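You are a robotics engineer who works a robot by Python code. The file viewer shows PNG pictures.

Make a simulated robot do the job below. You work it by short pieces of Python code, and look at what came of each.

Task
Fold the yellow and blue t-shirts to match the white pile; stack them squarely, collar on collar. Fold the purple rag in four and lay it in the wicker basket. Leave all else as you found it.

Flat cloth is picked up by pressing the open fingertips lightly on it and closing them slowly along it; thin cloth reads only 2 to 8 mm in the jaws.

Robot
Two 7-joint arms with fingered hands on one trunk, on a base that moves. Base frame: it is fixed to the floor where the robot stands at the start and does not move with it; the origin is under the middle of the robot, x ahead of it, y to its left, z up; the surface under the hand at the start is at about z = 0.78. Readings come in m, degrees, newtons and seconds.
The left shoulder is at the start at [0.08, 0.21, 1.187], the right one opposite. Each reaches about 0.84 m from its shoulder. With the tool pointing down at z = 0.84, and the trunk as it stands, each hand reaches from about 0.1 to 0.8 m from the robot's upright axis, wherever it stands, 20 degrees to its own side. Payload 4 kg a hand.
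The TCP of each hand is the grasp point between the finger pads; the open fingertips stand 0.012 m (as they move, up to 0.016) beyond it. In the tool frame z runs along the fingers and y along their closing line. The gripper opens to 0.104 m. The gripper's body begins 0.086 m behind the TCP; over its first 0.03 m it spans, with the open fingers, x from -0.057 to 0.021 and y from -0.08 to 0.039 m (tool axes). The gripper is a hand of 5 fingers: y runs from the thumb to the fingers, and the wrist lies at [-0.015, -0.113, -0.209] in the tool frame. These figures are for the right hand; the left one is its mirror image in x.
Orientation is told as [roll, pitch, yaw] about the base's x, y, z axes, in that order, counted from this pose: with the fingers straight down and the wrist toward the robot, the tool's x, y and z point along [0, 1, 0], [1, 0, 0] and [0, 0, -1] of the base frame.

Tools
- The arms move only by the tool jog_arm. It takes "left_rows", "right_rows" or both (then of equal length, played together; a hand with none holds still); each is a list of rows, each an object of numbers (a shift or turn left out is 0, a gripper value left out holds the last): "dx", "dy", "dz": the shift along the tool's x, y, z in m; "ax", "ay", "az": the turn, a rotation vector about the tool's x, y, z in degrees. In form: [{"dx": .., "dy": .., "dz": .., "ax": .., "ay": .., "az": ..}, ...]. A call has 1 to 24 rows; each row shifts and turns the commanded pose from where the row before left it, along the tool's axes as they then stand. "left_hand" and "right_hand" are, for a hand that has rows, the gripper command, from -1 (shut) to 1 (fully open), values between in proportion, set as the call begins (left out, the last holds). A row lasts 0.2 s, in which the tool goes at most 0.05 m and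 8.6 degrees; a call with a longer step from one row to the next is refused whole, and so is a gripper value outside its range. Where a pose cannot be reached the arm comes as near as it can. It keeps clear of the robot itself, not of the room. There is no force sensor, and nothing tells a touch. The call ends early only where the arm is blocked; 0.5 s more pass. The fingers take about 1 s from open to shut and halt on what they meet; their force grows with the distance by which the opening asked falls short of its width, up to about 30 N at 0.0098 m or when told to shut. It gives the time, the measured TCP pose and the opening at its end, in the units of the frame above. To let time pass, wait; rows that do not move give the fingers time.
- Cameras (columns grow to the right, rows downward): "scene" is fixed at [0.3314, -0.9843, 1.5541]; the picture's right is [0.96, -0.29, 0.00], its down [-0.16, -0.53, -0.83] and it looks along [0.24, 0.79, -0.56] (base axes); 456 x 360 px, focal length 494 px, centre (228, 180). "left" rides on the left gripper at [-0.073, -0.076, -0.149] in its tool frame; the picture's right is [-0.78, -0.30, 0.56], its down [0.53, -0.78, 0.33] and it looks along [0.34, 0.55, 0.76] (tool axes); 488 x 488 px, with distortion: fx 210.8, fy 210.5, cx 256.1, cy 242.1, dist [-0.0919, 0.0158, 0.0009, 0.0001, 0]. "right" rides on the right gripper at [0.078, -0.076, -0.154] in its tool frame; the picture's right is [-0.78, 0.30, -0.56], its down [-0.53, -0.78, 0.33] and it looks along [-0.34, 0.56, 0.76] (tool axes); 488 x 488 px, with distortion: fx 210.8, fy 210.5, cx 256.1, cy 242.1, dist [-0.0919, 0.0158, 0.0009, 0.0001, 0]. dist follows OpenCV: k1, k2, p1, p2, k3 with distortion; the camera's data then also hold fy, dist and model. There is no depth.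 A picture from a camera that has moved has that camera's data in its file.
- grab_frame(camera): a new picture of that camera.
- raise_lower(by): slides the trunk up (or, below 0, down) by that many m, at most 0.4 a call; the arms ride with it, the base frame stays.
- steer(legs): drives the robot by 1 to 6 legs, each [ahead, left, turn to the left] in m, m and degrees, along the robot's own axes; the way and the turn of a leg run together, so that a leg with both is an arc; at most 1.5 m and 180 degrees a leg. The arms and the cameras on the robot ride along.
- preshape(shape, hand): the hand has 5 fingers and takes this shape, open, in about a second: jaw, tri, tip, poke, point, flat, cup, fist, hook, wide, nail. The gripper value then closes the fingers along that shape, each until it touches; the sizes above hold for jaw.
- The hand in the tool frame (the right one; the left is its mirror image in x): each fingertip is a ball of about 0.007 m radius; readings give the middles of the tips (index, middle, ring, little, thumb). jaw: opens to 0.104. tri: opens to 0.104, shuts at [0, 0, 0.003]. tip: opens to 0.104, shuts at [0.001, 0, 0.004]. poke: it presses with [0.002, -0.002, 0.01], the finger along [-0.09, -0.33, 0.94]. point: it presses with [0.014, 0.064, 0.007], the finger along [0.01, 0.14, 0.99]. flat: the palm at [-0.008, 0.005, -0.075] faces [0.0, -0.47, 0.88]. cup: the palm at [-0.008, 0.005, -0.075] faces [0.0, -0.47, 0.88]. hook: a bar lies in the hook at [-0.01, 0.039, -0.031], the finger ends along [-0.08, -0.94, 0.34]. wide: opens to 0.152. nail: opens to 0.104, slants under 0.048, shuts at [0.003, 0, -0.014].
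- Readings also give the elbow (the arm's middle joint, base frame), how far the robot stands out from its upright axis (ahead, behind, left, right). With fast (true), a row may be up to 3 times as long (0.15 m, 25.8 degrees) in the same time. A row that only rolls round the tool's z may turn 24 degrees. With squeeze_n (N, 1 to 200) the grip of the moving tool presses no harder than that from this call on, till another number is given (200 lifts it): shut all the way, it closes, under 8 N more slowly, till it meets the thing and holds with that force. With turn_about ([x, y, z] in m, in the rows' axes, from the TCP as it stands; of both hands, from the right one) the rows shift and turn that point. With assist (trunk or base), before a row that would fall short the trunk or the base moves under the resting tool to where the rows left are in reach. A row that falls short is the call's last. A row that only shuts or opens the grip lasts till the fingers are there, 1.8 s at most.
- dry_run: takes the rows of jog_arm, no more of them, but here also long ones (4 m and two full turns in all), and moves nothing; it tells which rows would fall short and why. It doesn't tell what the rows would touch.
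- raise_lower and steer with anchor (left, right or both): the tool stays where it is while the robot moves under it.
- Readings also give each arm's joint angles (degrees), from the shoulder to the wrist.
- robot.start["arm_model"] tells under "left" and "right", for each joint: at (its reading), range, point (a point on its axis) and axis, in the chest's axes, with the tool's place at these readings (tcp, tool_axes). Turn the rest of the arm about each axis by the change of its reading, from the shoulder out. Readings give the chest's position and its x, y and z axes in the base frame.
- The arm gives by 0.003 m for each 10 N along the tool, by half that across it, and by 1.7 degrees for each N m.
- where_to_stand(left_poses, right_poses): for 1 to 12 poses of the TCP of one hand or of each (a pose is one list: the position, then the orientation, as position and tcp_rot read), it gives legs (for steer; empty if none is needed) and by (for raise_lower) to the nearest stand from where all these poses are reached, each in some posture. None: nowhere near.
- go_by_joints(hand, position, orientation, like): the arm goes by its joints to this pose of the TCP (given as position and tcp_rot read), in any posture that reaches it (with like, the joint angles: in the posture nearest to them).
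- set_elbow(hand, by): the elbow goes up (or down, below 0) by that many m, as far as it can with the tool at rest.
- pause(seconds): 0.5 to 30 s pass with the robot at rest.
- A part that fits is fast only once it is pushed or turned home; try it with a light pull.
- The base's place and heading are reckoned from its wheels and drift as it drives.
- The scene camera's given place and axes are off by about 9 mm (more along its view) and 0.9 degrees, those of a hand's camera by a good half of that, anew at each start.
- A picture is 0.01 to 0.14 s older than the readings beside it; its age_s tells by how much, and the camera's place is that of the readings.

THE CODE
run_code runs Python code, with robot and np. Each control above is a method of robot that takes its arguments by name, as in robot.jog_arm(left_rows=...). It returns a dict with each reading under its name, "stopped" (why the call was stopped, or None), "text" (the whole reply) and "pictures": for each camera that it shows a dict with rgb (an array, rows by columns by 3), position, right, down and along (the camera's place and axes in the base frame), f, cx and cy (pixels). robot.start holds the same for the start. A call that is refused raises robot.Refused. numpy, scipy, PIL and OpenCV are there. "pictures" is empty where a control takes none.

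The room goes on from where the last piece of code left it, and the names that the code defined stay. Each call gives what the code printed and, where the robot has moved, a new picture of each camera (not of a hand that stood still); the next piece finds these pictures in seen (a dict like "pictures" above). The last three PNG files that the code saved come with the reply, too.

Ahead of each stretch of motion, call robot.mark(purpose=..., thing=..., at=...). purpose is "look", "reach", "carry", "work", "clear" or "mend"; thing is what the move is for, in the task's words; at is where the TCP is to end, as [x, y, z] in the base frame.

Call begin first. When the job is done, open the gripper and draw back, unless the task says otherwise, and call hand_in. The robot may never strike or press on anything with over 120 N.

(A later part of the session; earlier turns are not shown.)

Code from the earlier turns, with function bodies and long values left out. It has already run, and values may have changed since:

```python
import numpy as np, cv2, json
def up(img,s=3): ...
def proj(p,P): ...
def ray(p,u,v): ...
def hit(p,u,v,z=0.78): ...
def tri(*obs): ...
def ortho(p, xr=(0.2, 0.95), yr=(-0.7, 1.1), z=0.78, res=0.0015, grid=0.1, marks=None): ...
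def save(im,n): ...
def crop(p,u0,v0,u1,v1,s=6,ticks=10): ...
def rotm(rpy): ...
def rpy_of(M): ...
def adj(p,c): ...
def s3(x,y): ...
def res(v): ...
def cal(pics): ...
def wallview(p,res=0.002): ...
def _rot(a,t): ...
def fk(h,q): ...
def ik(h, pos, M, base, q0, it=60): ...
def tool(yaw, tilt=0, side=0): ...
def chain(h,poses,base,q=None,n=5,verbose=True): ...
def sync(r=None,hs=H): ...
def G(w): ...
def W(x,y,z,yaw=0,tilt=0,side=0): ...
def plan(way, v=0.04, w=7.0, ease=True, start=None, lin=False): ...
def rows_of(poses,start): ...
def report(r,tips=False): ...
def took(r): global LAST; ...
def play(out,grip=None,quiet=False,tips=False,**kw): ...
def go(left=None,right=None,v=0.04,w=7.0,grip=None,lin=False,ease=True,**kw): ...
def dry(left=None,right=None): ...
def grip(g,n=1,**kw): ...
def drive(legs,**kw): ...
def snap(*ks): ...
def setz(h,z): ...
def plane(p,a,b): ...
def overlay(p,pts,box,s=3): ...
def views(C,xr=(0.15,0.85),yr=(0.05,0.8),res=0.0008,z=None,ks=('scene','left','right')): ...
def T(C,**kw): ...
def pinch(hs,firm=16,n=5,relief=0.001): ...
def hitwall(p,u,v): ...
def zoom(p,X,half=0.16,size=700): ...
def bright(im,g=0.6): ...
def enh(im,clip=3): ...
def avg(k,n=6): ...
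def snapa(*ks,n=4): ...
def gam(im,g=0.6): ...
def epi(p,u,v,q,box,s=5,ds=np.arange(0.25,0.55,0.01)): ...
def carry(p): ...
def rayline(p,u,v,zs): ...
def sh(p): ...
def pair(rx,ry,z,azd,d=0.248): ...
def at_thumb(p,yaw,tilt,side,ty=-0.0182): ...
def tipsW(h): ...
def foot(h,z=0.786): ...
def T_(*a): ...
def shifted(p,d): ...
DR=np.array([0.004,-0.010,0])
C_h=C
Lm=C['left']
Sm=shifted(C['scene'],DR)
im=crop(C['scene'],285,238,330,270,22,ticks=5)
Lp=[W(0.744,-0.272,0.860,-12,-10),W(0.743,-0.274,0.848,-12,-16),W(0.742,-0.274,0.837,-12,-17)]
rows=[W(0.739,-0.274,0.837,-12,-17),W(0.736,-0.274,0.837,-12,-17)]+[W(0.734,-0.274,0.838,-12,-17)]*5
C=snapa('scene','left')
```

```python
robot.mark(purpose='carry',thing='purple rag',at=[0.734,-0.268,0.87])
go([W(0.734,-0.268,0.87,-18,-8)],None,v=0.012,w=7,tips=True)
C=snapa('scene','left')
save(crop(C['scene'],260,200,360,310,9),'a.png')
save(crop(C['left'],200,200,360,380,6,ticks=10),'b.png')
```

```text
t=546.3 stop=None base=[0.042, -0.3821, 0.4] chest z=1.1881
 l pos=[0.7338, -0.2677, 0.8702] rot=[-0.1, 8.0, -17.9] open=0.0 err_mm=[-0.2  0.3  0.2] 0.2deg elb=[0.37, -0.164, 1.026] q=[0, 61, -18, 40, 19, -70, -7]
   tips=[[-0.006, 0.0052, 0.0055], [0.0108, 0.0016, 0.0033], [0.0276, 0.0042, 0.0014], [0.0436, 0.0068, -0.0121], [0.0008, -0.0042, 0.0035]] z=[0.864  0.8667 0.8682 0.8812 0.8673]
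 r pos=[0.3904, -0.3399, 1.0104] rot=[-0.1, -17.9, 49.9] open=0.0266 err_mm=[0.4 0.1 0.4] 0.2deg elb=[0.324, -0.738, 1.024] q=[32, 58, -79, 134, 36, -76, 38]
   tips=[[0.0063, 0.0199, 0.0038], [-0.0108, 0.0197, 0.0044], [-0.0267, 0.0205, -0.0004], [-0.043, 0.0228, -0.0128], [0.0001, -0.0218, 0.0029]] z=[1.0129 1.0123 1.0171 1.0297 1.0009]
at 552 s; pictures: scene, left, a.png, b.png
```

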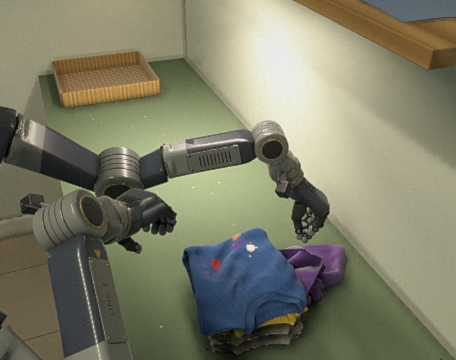

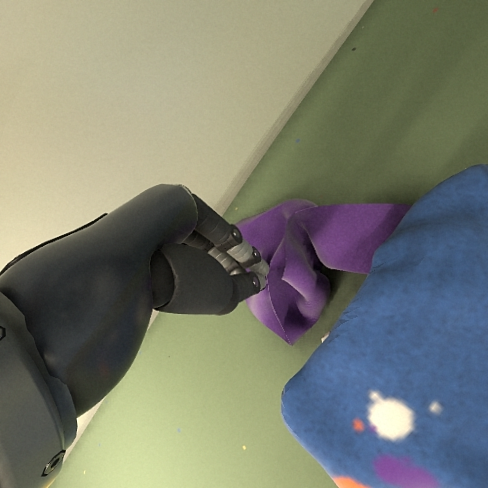

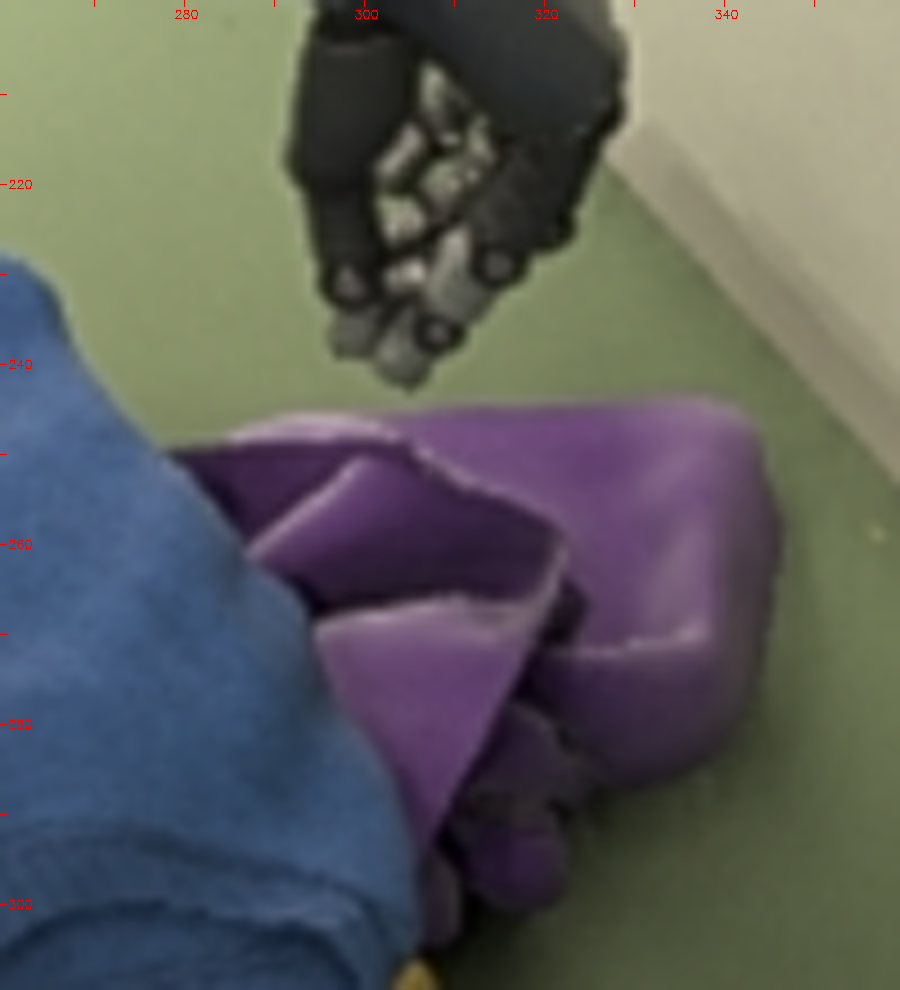

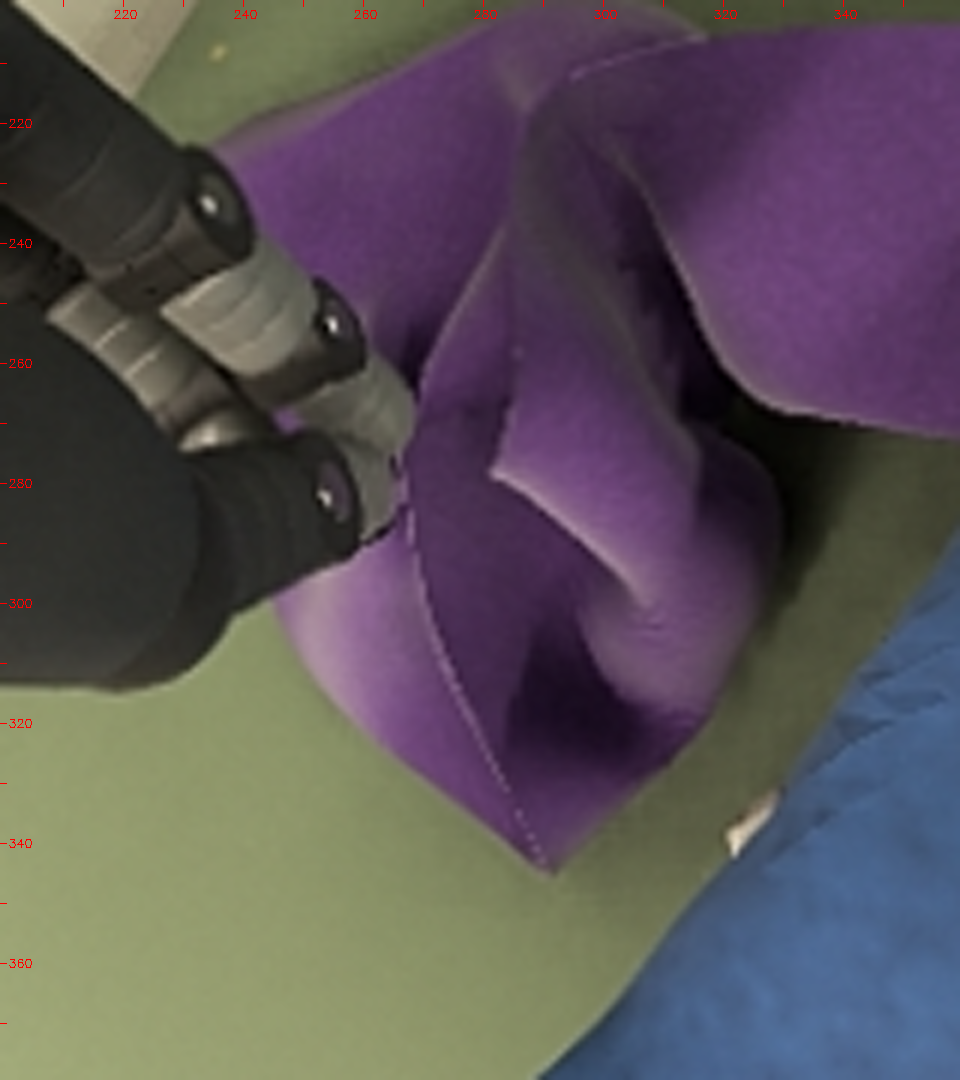

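```python
Lm=C['left']; Sm=shifted(C['scene'],DR)
def curve3(pa,ca,pb,cb,n=25):
    # match points of polyline ca in pa with polyline cb in pb
    cb=np.array(cb,float); s=np.r_[0,np.cumsum(np.linalg.norm(np.diff(cb,axis=0),axis=1))]
    ss=np.linspace(0,s[-1],200); cbb=np.c_[np.interp(ss,s,cb[:,0]),np.interp(ss,s,cb[:,1])]
    out=[]
    for u,v in ca:
        best=min(((tri((pa,u,v),(pb,*q)),q) for q in cbb),key=lambda t:t[0][1][0])
        out.append(best[0][0]); print((u,v),np.round(best[1],1),np.round(best[0][0],3),best[0][1][0])
    return np.array(out)
E=curve3(Lm,[(282,278),(284,268),(285,255),(284.5,240),(286,225),(290,215),(302,209),(320,205),(345,204)],Sm,[(299.5,251),(305,252),(310,254),(316,255.5),(321,258),(322.5,262),(320,266),(314,277),(308,290)])
save(ortho(Lm,xr=(0.66,0.84),yr=(-0.40,-0.20),z=0.848,res=0.0002,grid=0.02),'b.png')
im=crop(C['scene'],280,238,335,280,18,ticks=5); save(np.clip((im.astype(float)-20)*1.8,0,255).astype(np.uint8),'a.png')
```

```text
(282, 278) [309.  287.9] [ 0.787 -0.236  0.671] 0.0
(284, 268) [302.1 251.5] [ 0.727 -0.288  0.849] 0.0
(285, 255) [306.6 252.7] [ 0.733 -0.298  0.853] 0.0
(284.5, 240) [312.8 254.7] [ 0.742 -0.307  0.853] 0.0
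(286, 225) [318.3 256.6] [ 0.75  -0.318  0.855] 0.0
(290, 215) [321.2 258.5] [ 0.752 -0.327  0.857] 0.0
(302, 209) [317.5 256.3] [ 0.737 -0.336  0.875] 0.0
(320, 205) [312.5 254.6] [ 0.72  -0.343  0.89 ] 0.0
(345, 204) [306.1 252.4] [ 0.702 -0.349  0.906] 0.0
at 552 s; pictures: b.png, a.png
```

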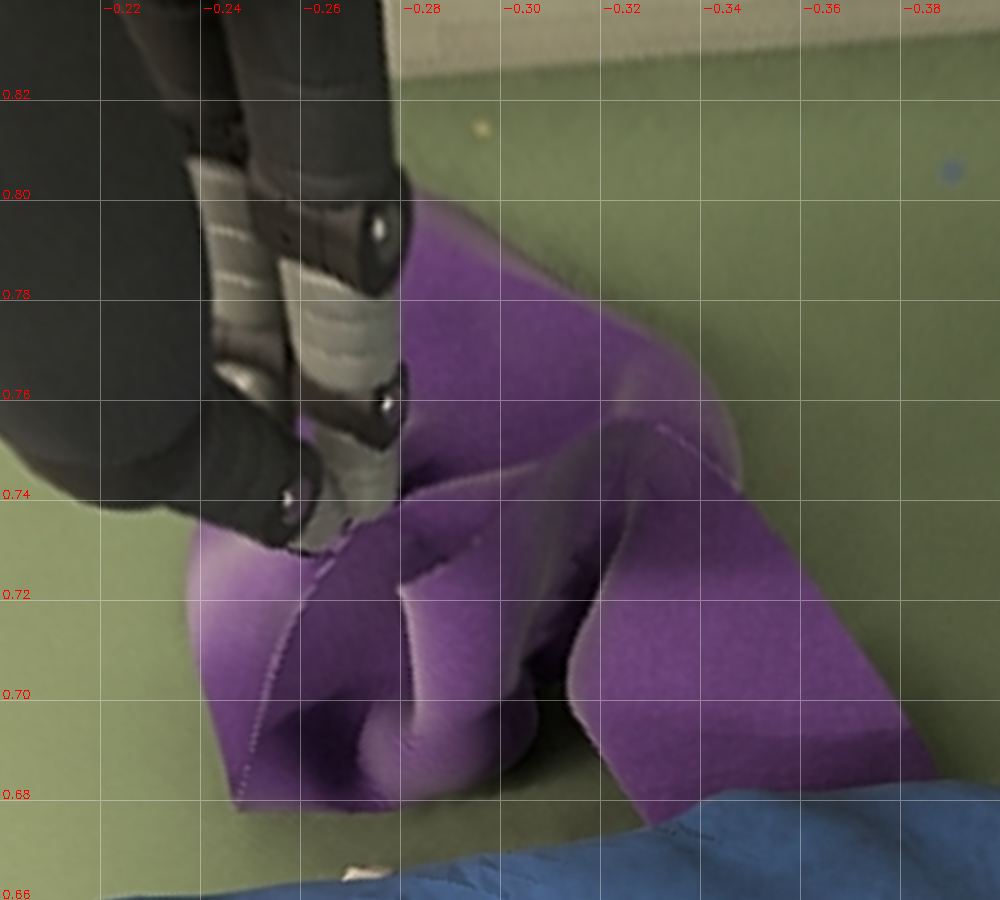

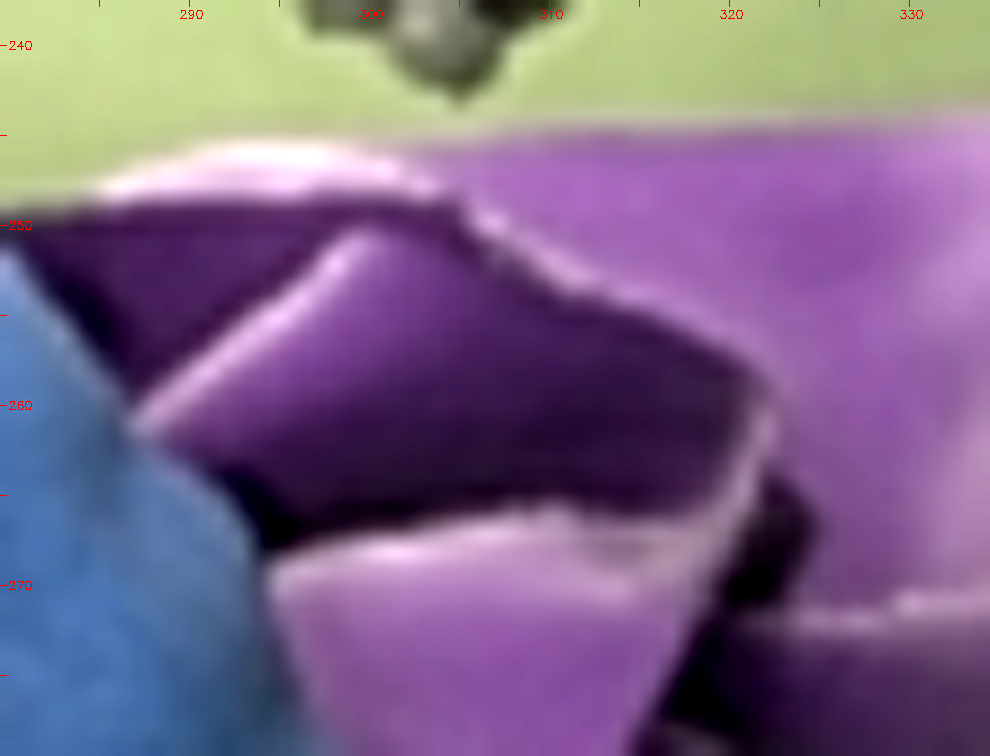

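```python
Lp=[W(0.735,-0.290,0.874,-4,-3),W(0.735,-0.297,0.858,5,0),W(0.735,-0.297,0.837,5,0)]
dry(Lp,None)
robot.mark(purpose='mend',thing='purple rag',at=[0.735,-0.297,0.837])
go(Lp,None,v=0.009,w=6,grip={'left':0.044},tips=True)
C=snapa('scene','left')
save(crop(C['scene'],260,200,360,310,9),'a.png')
save(crop(C['left'],200,220,340,360,7,ticks=10),'b.png')
print(np.round(tipsW('left'),4))
```

```text
every row is in reach
left fingertips at the last pose, as now bent (base frame): [[0.74, -0.302, 0.832], [0.736, -0.284, 0.833], [0.736, -0.268, 0.836], [0.737, -0.253, 0.849], [0.732, -0.296, 0.834]]
t=556.0 stop=None base=[0.042, -0.3821, 0.4] chest z=1.1881
 l pos=[0.7352, -0.2968, 0.8371] rot=[0.0, 0.1, 4.8] open=0.0429 err_mm=[0.2 0.2 0.1] 0.2deg elb=[0.343, -0.184, 0.991] q=[-6, 52, -21, 47, 0, -64, 28]
   tips=[[-0.0062, 0.0292, 0.0046], [0.0105, 0.0294, 0.004], [0.0276, 0.0285, -0.0001], [0.0422, 0.0314, -0.0118], [0.0004, -0.0298, 0.0033]] z=[0.8324 0.833  0.8372 0.8488 0.8339]
 r pos=[0.3904, -0.34, 1.0104] rot=[-0.1, -17.9, 49.9] open=0.0266 err_mm=[0.4 0.  0.4] 0.2deg elb=[0.324, -0.738, 1.024] q=[32, 58, -79, 133, 36, -76, 38]
   tips=[[0.0063, 0.0199, 0.0038], [-0.0108, 0.0197, 0.0044], [-0.0267, 0.0205, -0.0004], [-0.043, 0.0228, -0.0128], [0.0001, -0.0218, 0.0029]] z=[1.0129 1.0123 1.0171 1.0297 1.0009]
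[[ 0.7648 -0.3005  0.8324]
 [ 0.7636 -0.2839  0.833 ]
 [ 0.7613 -0.2669  0.8372]
 [ 0.763  -0.2521  0.8488]
 [ 0.7055 -0.2989  0.8339]]
at 556 s; pictures: scene, left, a.png, b.png
```

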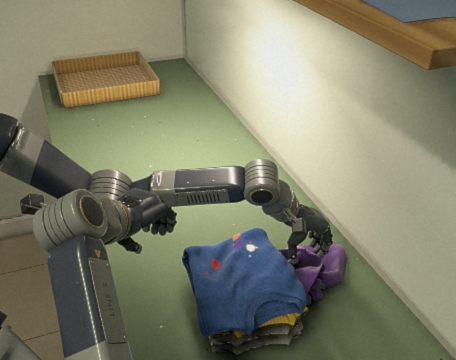

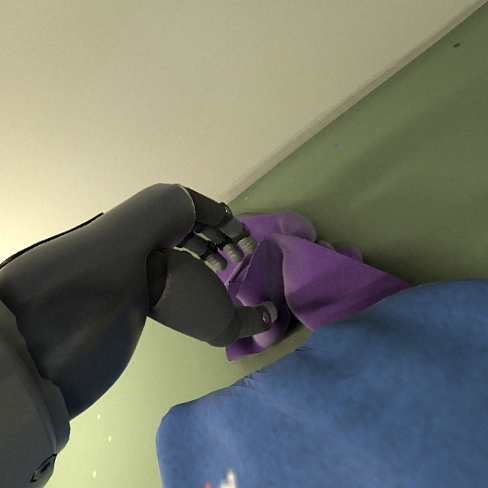

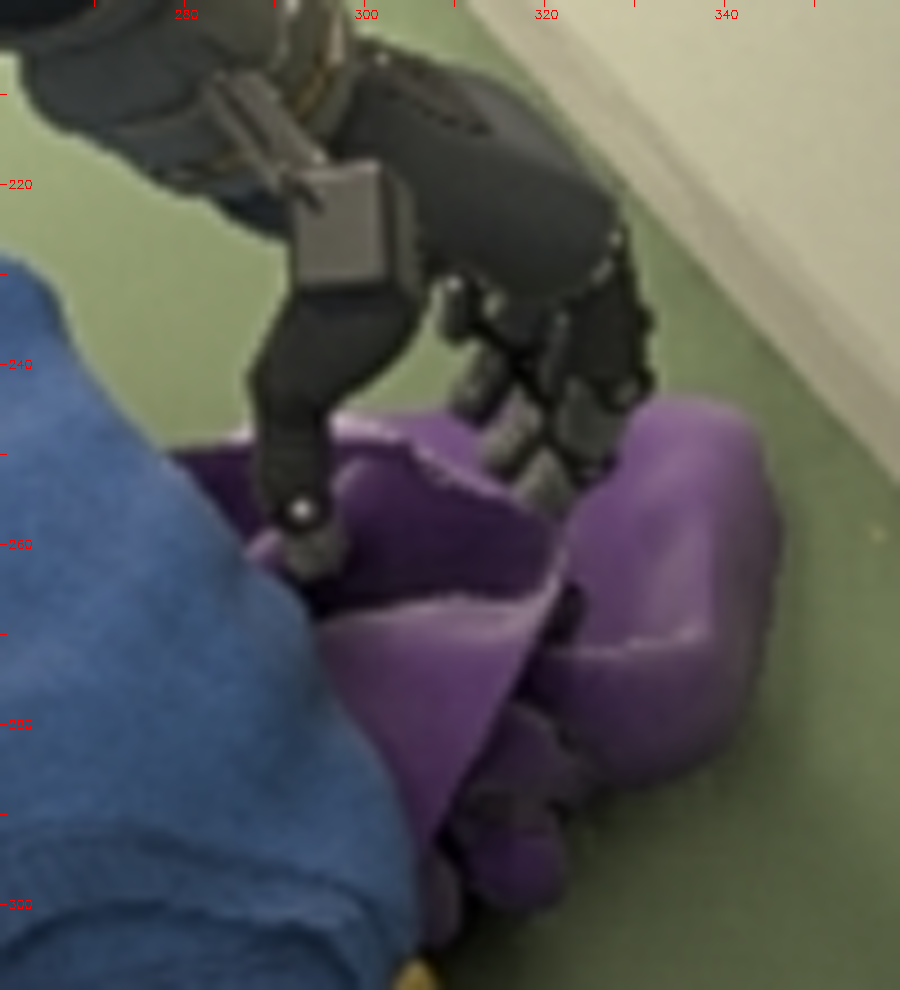

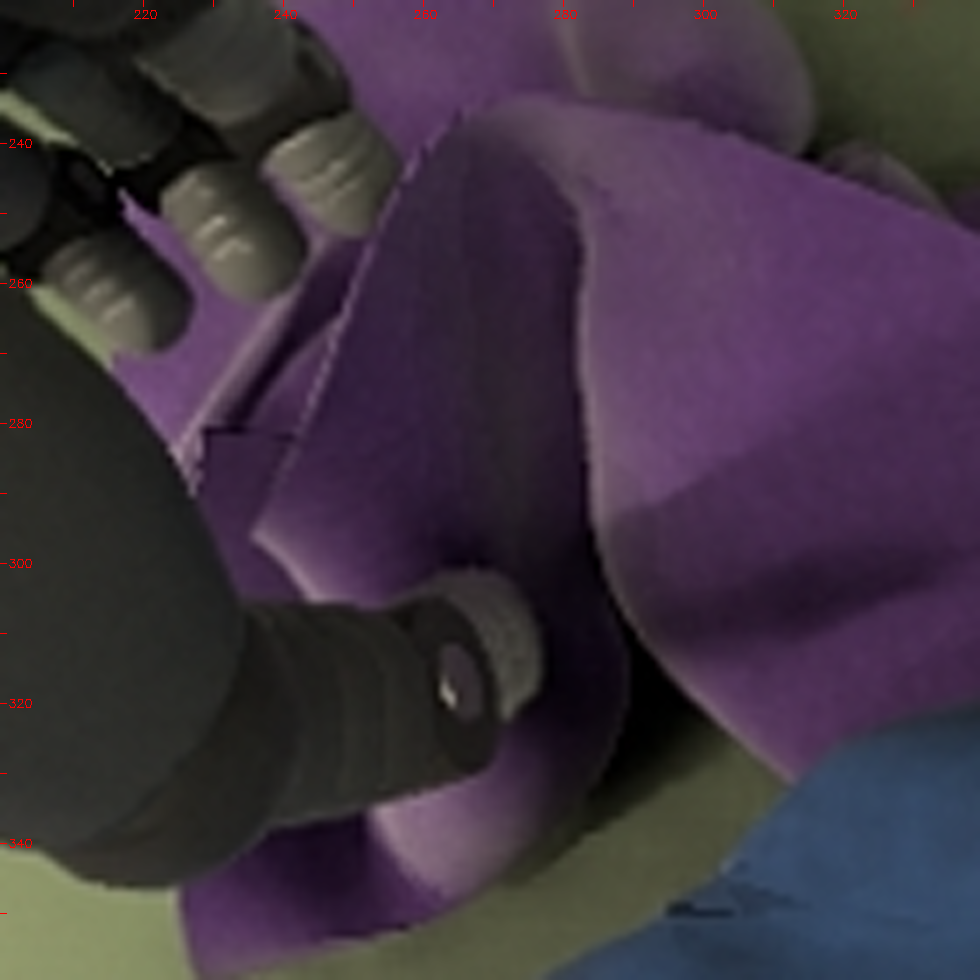

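```python
play({'left':[W(0.734,-0.298,0.836,5,0)]*7},{'left':0},squeeze_n=7.5,tips=True)
C=snapa('scene','left')
save(crop(C['scene'],260,200,360,310,9),'a.png')
save(crop(C['left'],200,220,340,360,7,ticks=10),'b.png')
```

```text
t=557.9 stop=None base=[0.042, -0.3821, 0.4] chest z=1.1881
 l pos=[0.7341, -0.2974, 0.8355] rot=[0.0, 0.1, 4.8] open=0.0 err_mm=[ 0.1  0.6 -0.5] 0.2deg elb=[0.342, -0.184, 0.99] q=[-6, 52, -21, 47, 0, -64, 28]
   tips=[[-0.0062, 0.0027, 0.0034], [0.0111, 0.0035, 0.004], [0.0275, 0.0033, 0.0006], [0.0433, 0.006, -0.012], [-0.0006, -0.0099, 0.004]] z=[0.8321 0.8315 0.8349 0.8475 0.8315]
 r pos=[0.3904, -0.34, 1.0104] rot=[-0.1, -17.9, 49.9] open=0.0266 err_mm=[0.4 0.  0.4] 0.2deg elb=[0.324, -0.738, 1.024] q=[32, 58, -79, 133, 36, -76, 38]
   tips=[[0.0063, 0.0199, 0.0038], [-0.0108, 0.0197, 0.0044], [-0.0267, 0.0205, -0.0004], [-0.043, 0.0228, -0.0128], [0.0001, -0.0218, 0.0029]] z=[1.0129 1.0123 1.0171 1.0297 1.0009]
at 558 s; pictures: scene, left, a.png, b.png
```

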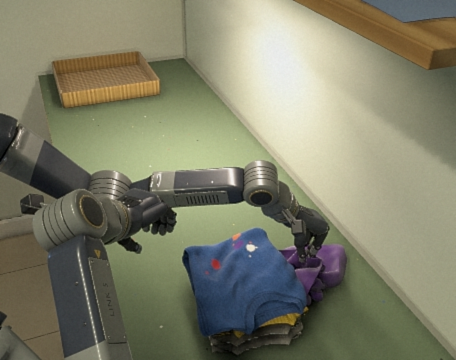

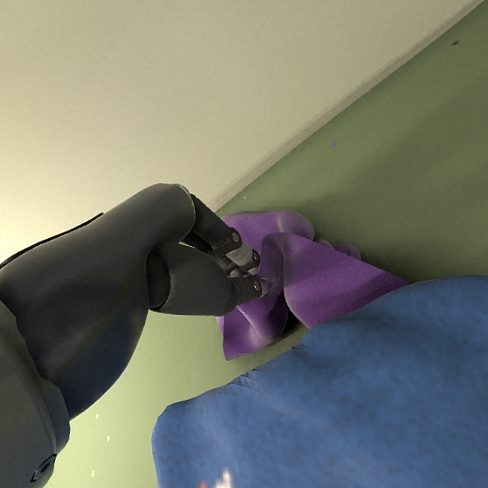

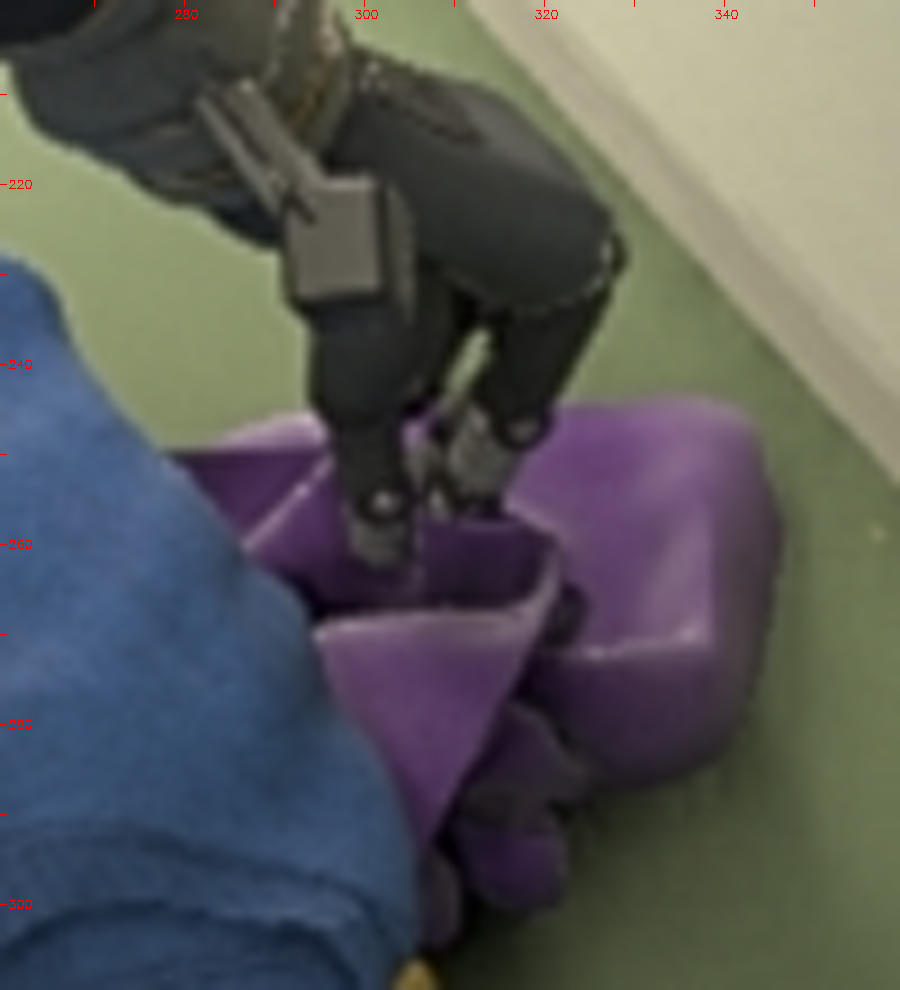

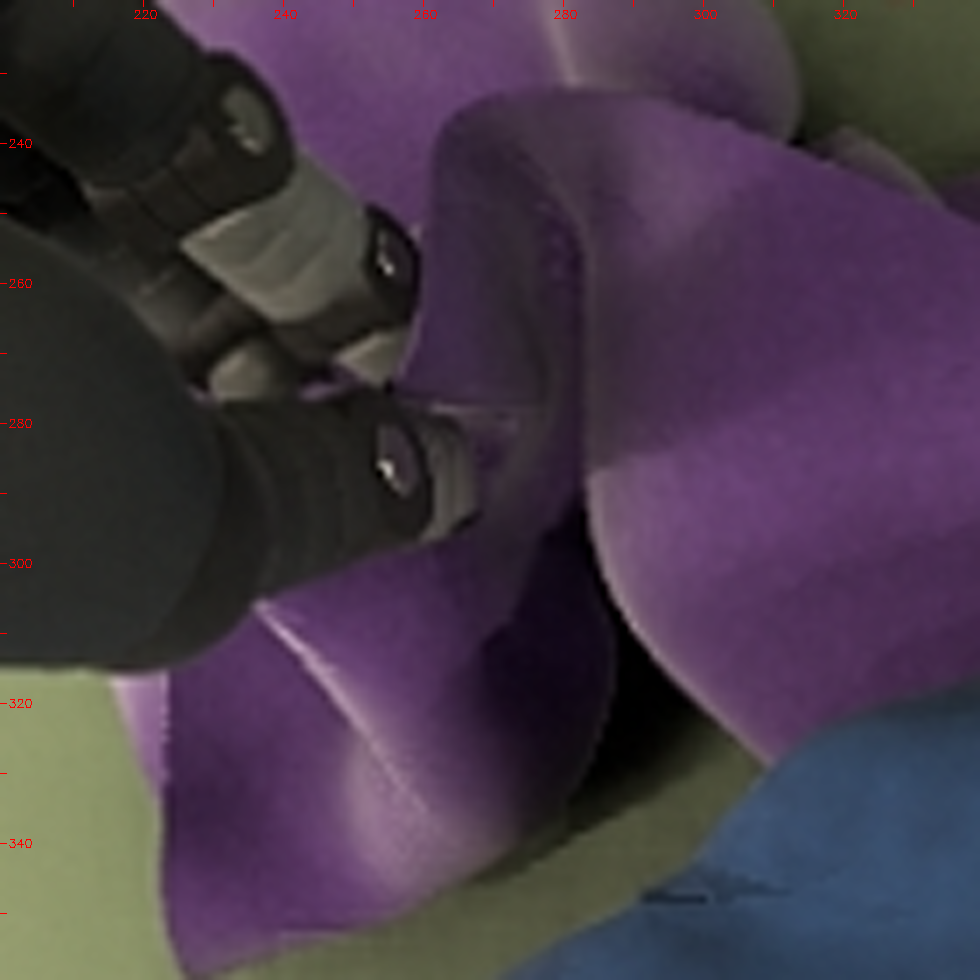

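```python
Lp=[W(0.745,-0.29,0.89,3,8),W(0.755,-0.265,0.97,0,22),W(0.755,-0.215,1.06,-3,35)]
dry(Lp,None)
robot.mark(purpose='carry',thing='purple rag',at=[0.755,-0.215,1.06])
go(Lp,None,v=0.02,w=6,grip={'left':0},squeeze_n=11,tips=True)
C=snapa('scene','left','right')
save(crop(C['scene'],180,120,380,360,4),'a.png')
save(crop(C['left'],0,0,488,488,2,ticks=20),'b.png')
save(crop(C['right'],0,0,488,488,2,ticks=20),'c.png')
```

```text
every row is in reach
left fingertips at the last pose, as now bent (base frame): [[0.759, -0.222, 1.058], [0.759, -0.204, 1.058], [0.755, -0.186, 1.059], [0.751, -0.172, 1.071], [0.749, -0.214, 1.051]]
t=561.7 stop=None base=[0.042, -0.3821, 0.4] chest z=1.1876
 l pos=[0.7546, -0.2143, 1.0596] rot=[-0.2, -35.0, -2.9] open=0.0 err_mm=[-0.4  0.7 -0.4] 0.2deg elb=[0.321, -0.123, 0.972] q=[11, 48, -21, 83, 5, -56, 12]
   tips=[[-0.0079, 0.0028, 0.0043], [0.0116, 0.0027, 0.0036], [0.0286, -0.0009, 0.001], [0.0422, 0.0026, -0.0128], [-0.0004, -0.0081, 0.0044]] z=[1.0577 1.0582 1.0582 1.0715 1.0514]
 r pos=[0.3905, -0.3397, 1.0104] rot=[-0.1, -17.9, 49.9] open=0.0266 err_mm=[0.5 0.3 0.4] 0.2deg elb=[0.324, -0.738, 1.024] q=[32, 58, -79, 133, 36, -76, 38]
   tips=[[0.0063, 0.0199, 0.0038], [-0.0108, 0.0197, 0.0044], [-0.0267, 0.0205, -0.0004], [-0.043, 0.0228, -0.0128], [0.0001, -0.0218, 0.0029]] z=[1.0129 1.0123 1.0171 1.0297 1.0009]
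at 565 s; pictures: scene, left, a.png, b.png, c.png
```

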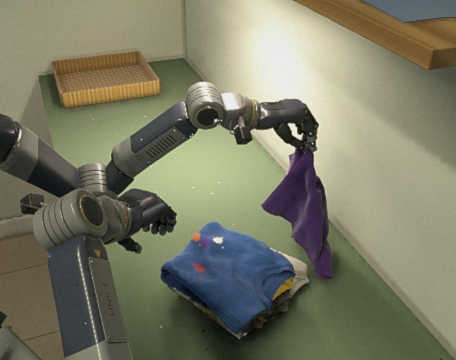

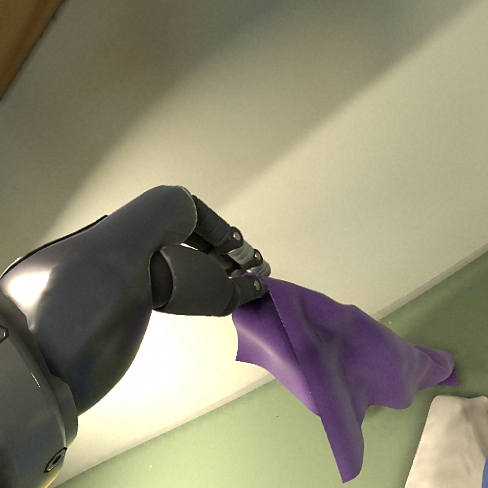

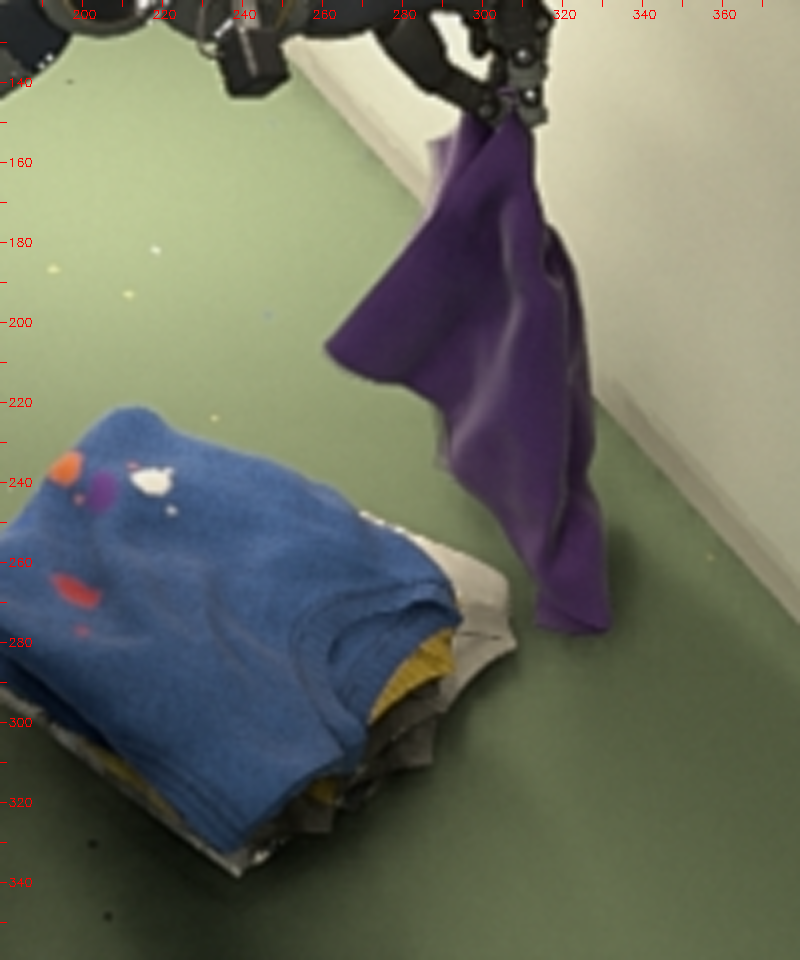

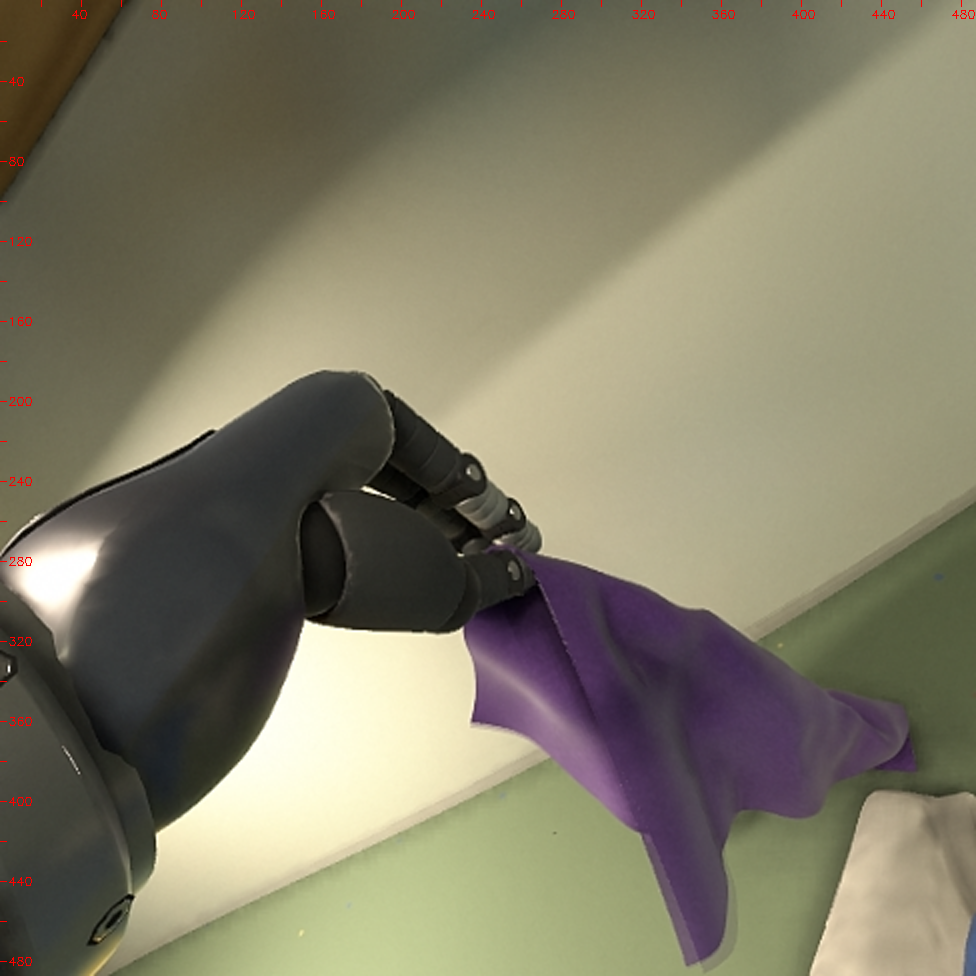

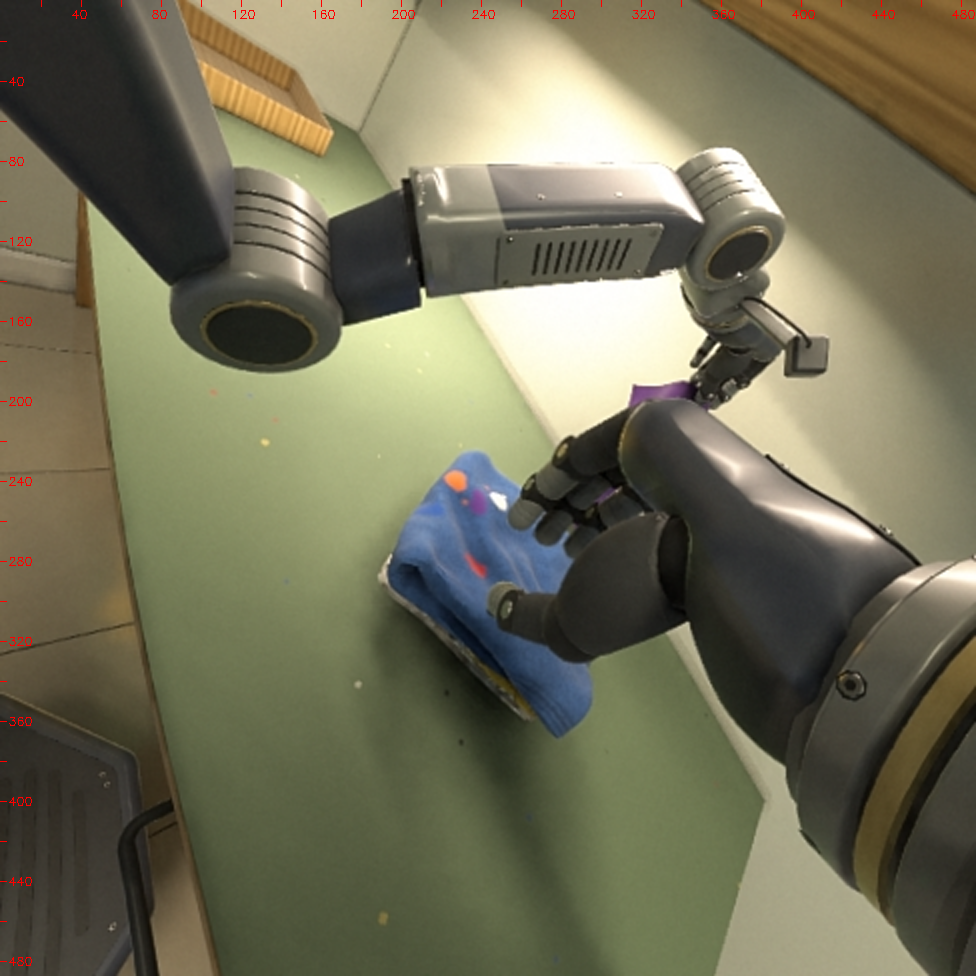

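```python
C=snapa('scene','left','right')
C_m=C
Sm=shifted(C['scene'],DR)
save(crop(C['scene'],150,205,330,360,6),'a.png')
save(crop(C['right'],180,215,320,380,6),'c.png')
a=ortho(Sm,xr=(0.38,0.80),yr=(-0.55,-0.10),z=0.80,res=0.0008,grid=0.05)
b=ortho(Sm,xr=(0.38,0.80),yr=(-0.55,-0.10),z=0.875,res=0.0008,grid=0.05)
S0=shifted(C_h['scene'],DR)
a0=ortho(S0,xr=(0.38,0.80),yr=(-0.55,-0.10),z=0.80,res=0.0008,grid=0.05)
b0=ortho(S0,xr=(0.38,0.80),yr=(-0.55,-0.10),z=0.875,res=0.0008,grid=0.05)
save(np.vstack([np.hstack([a,b]),np.hstack([a0,b0])]),'b.png')
```

```text
at 565 s; pictures: a.png, c.png, b.png
```

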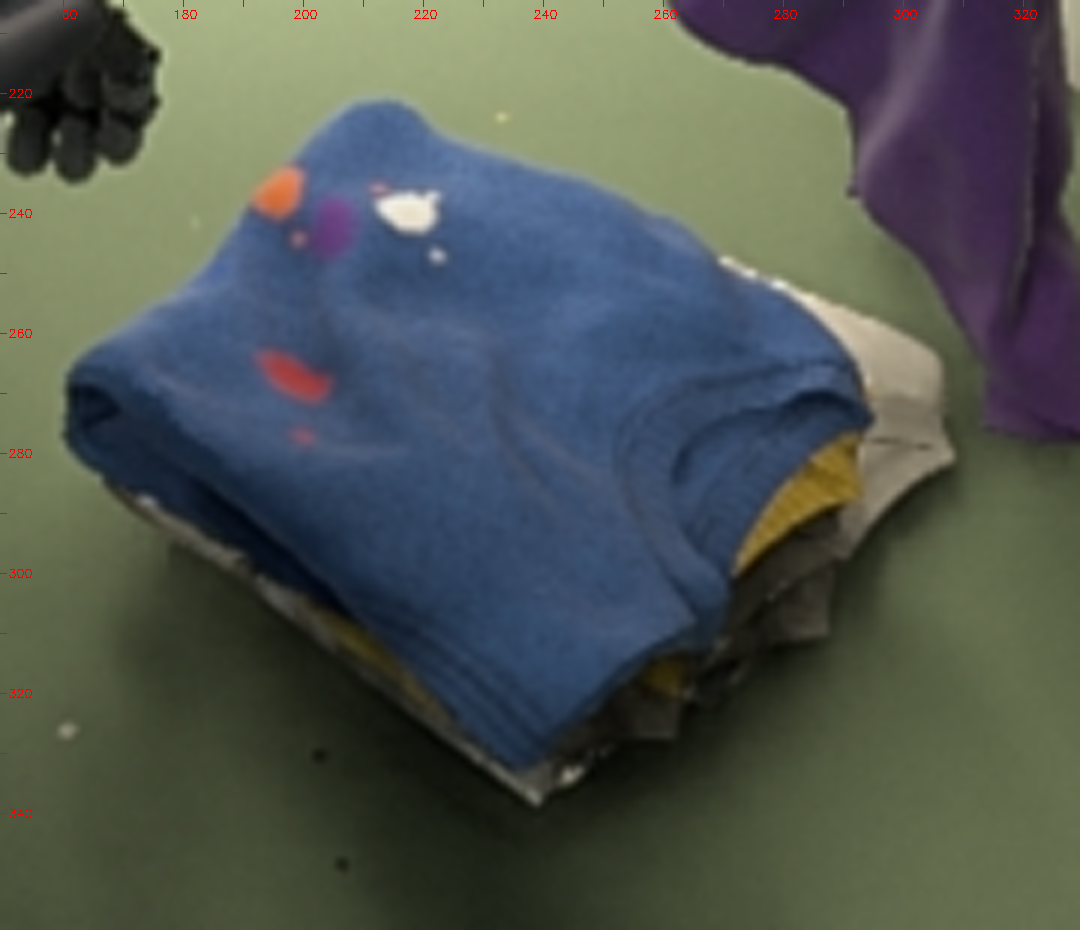

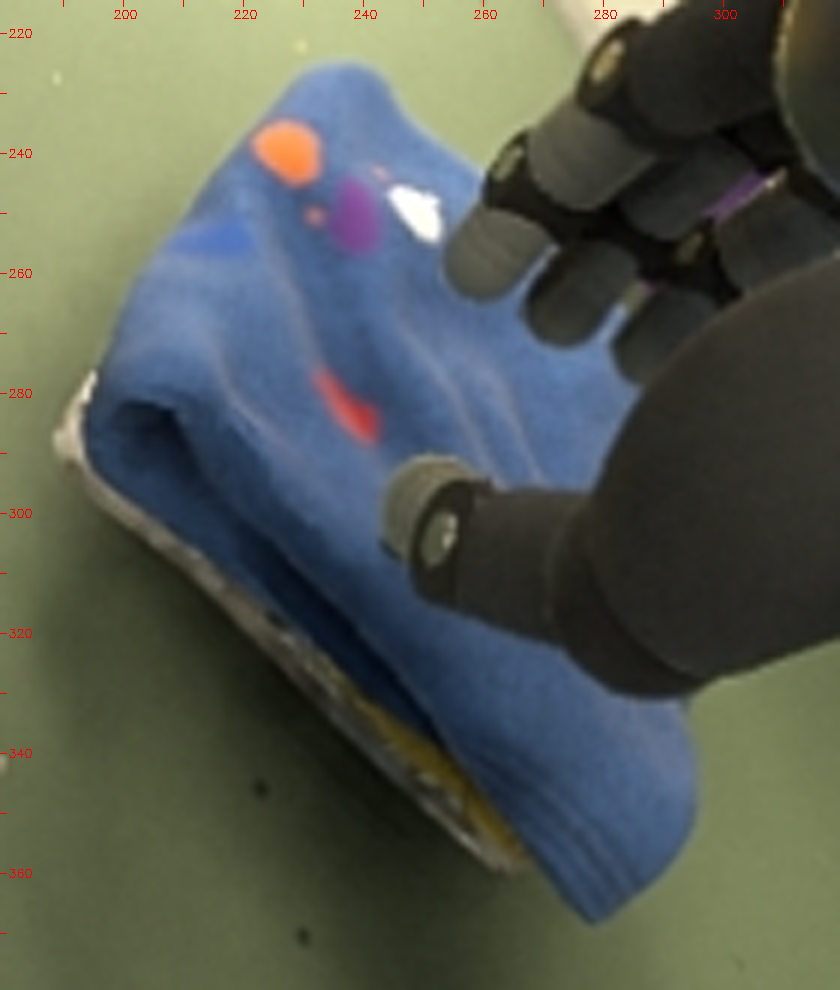

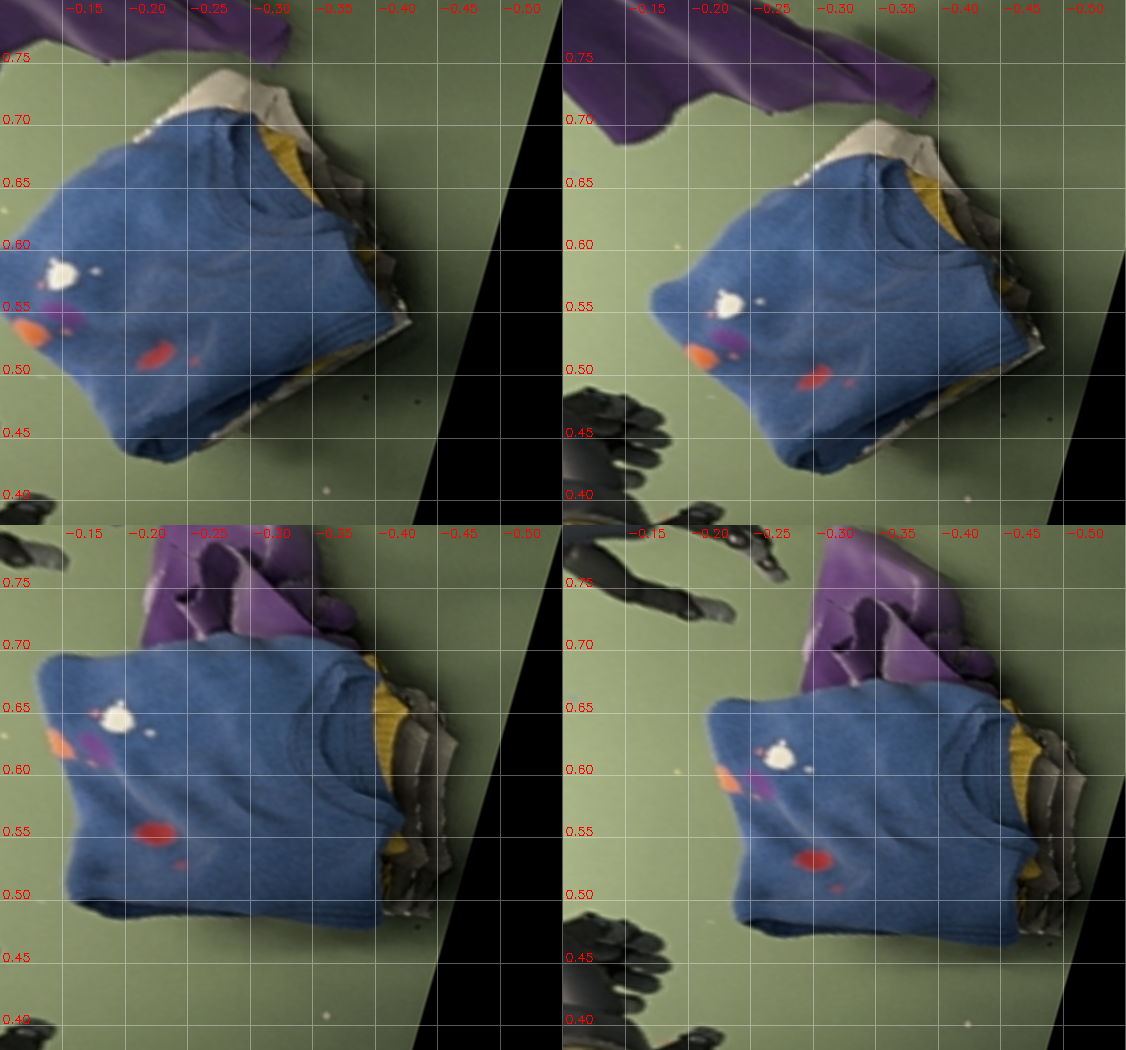

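```python
save(crop(C['left'],380,330,488,488,6),'a.png')
im=crop(C['scene'],230,235,335,345,9,ticks=5); save(np.clip(255*(im/255.)**0.6,0,255).astype(np.uint8),'b.png')
im=crop(C_h['scene'],200,290,320,360,9,ticks=5); save(np.clip(255*(im/255.)**0.6,0,255).astype(np.uint8),'c.png')
Lm=C['left']
for nm,l,s in [('white corner',(436,397),(305,263)),('white c2',(486,398),(308,281)),('rag bottom',(457,384),(331,277)),('rag bottom2',(457,384),(313,276)),('rag B',(344,481),(261,206)),('rag A',(236,361),(287,155))]:
    X,e=tri((Lm,*l),(Sm,*s)); print(nm,np.round(X,3),e)
```

```text
white corner [ 0.739 -0.283  0.808] [0.0009, 0.0009]
white c2 [ 0.728 -0.326  0.798] [0.0013, 0.0013]
rag bottom [ 0.772 -0.316  0.78 ] [0.0173, 0.0173]
rag bottom2 [ 0.748 -0.312  0.794] [0.0002, 0.0002]
rag B [ 0.665 -0.192  0.912] [0.0001, 0.0001]
rag A [ 0.732 -0.155  1.009] [0.0004, 0.0004]
at 565 s; pictures: a.png, b.png, c.png
```

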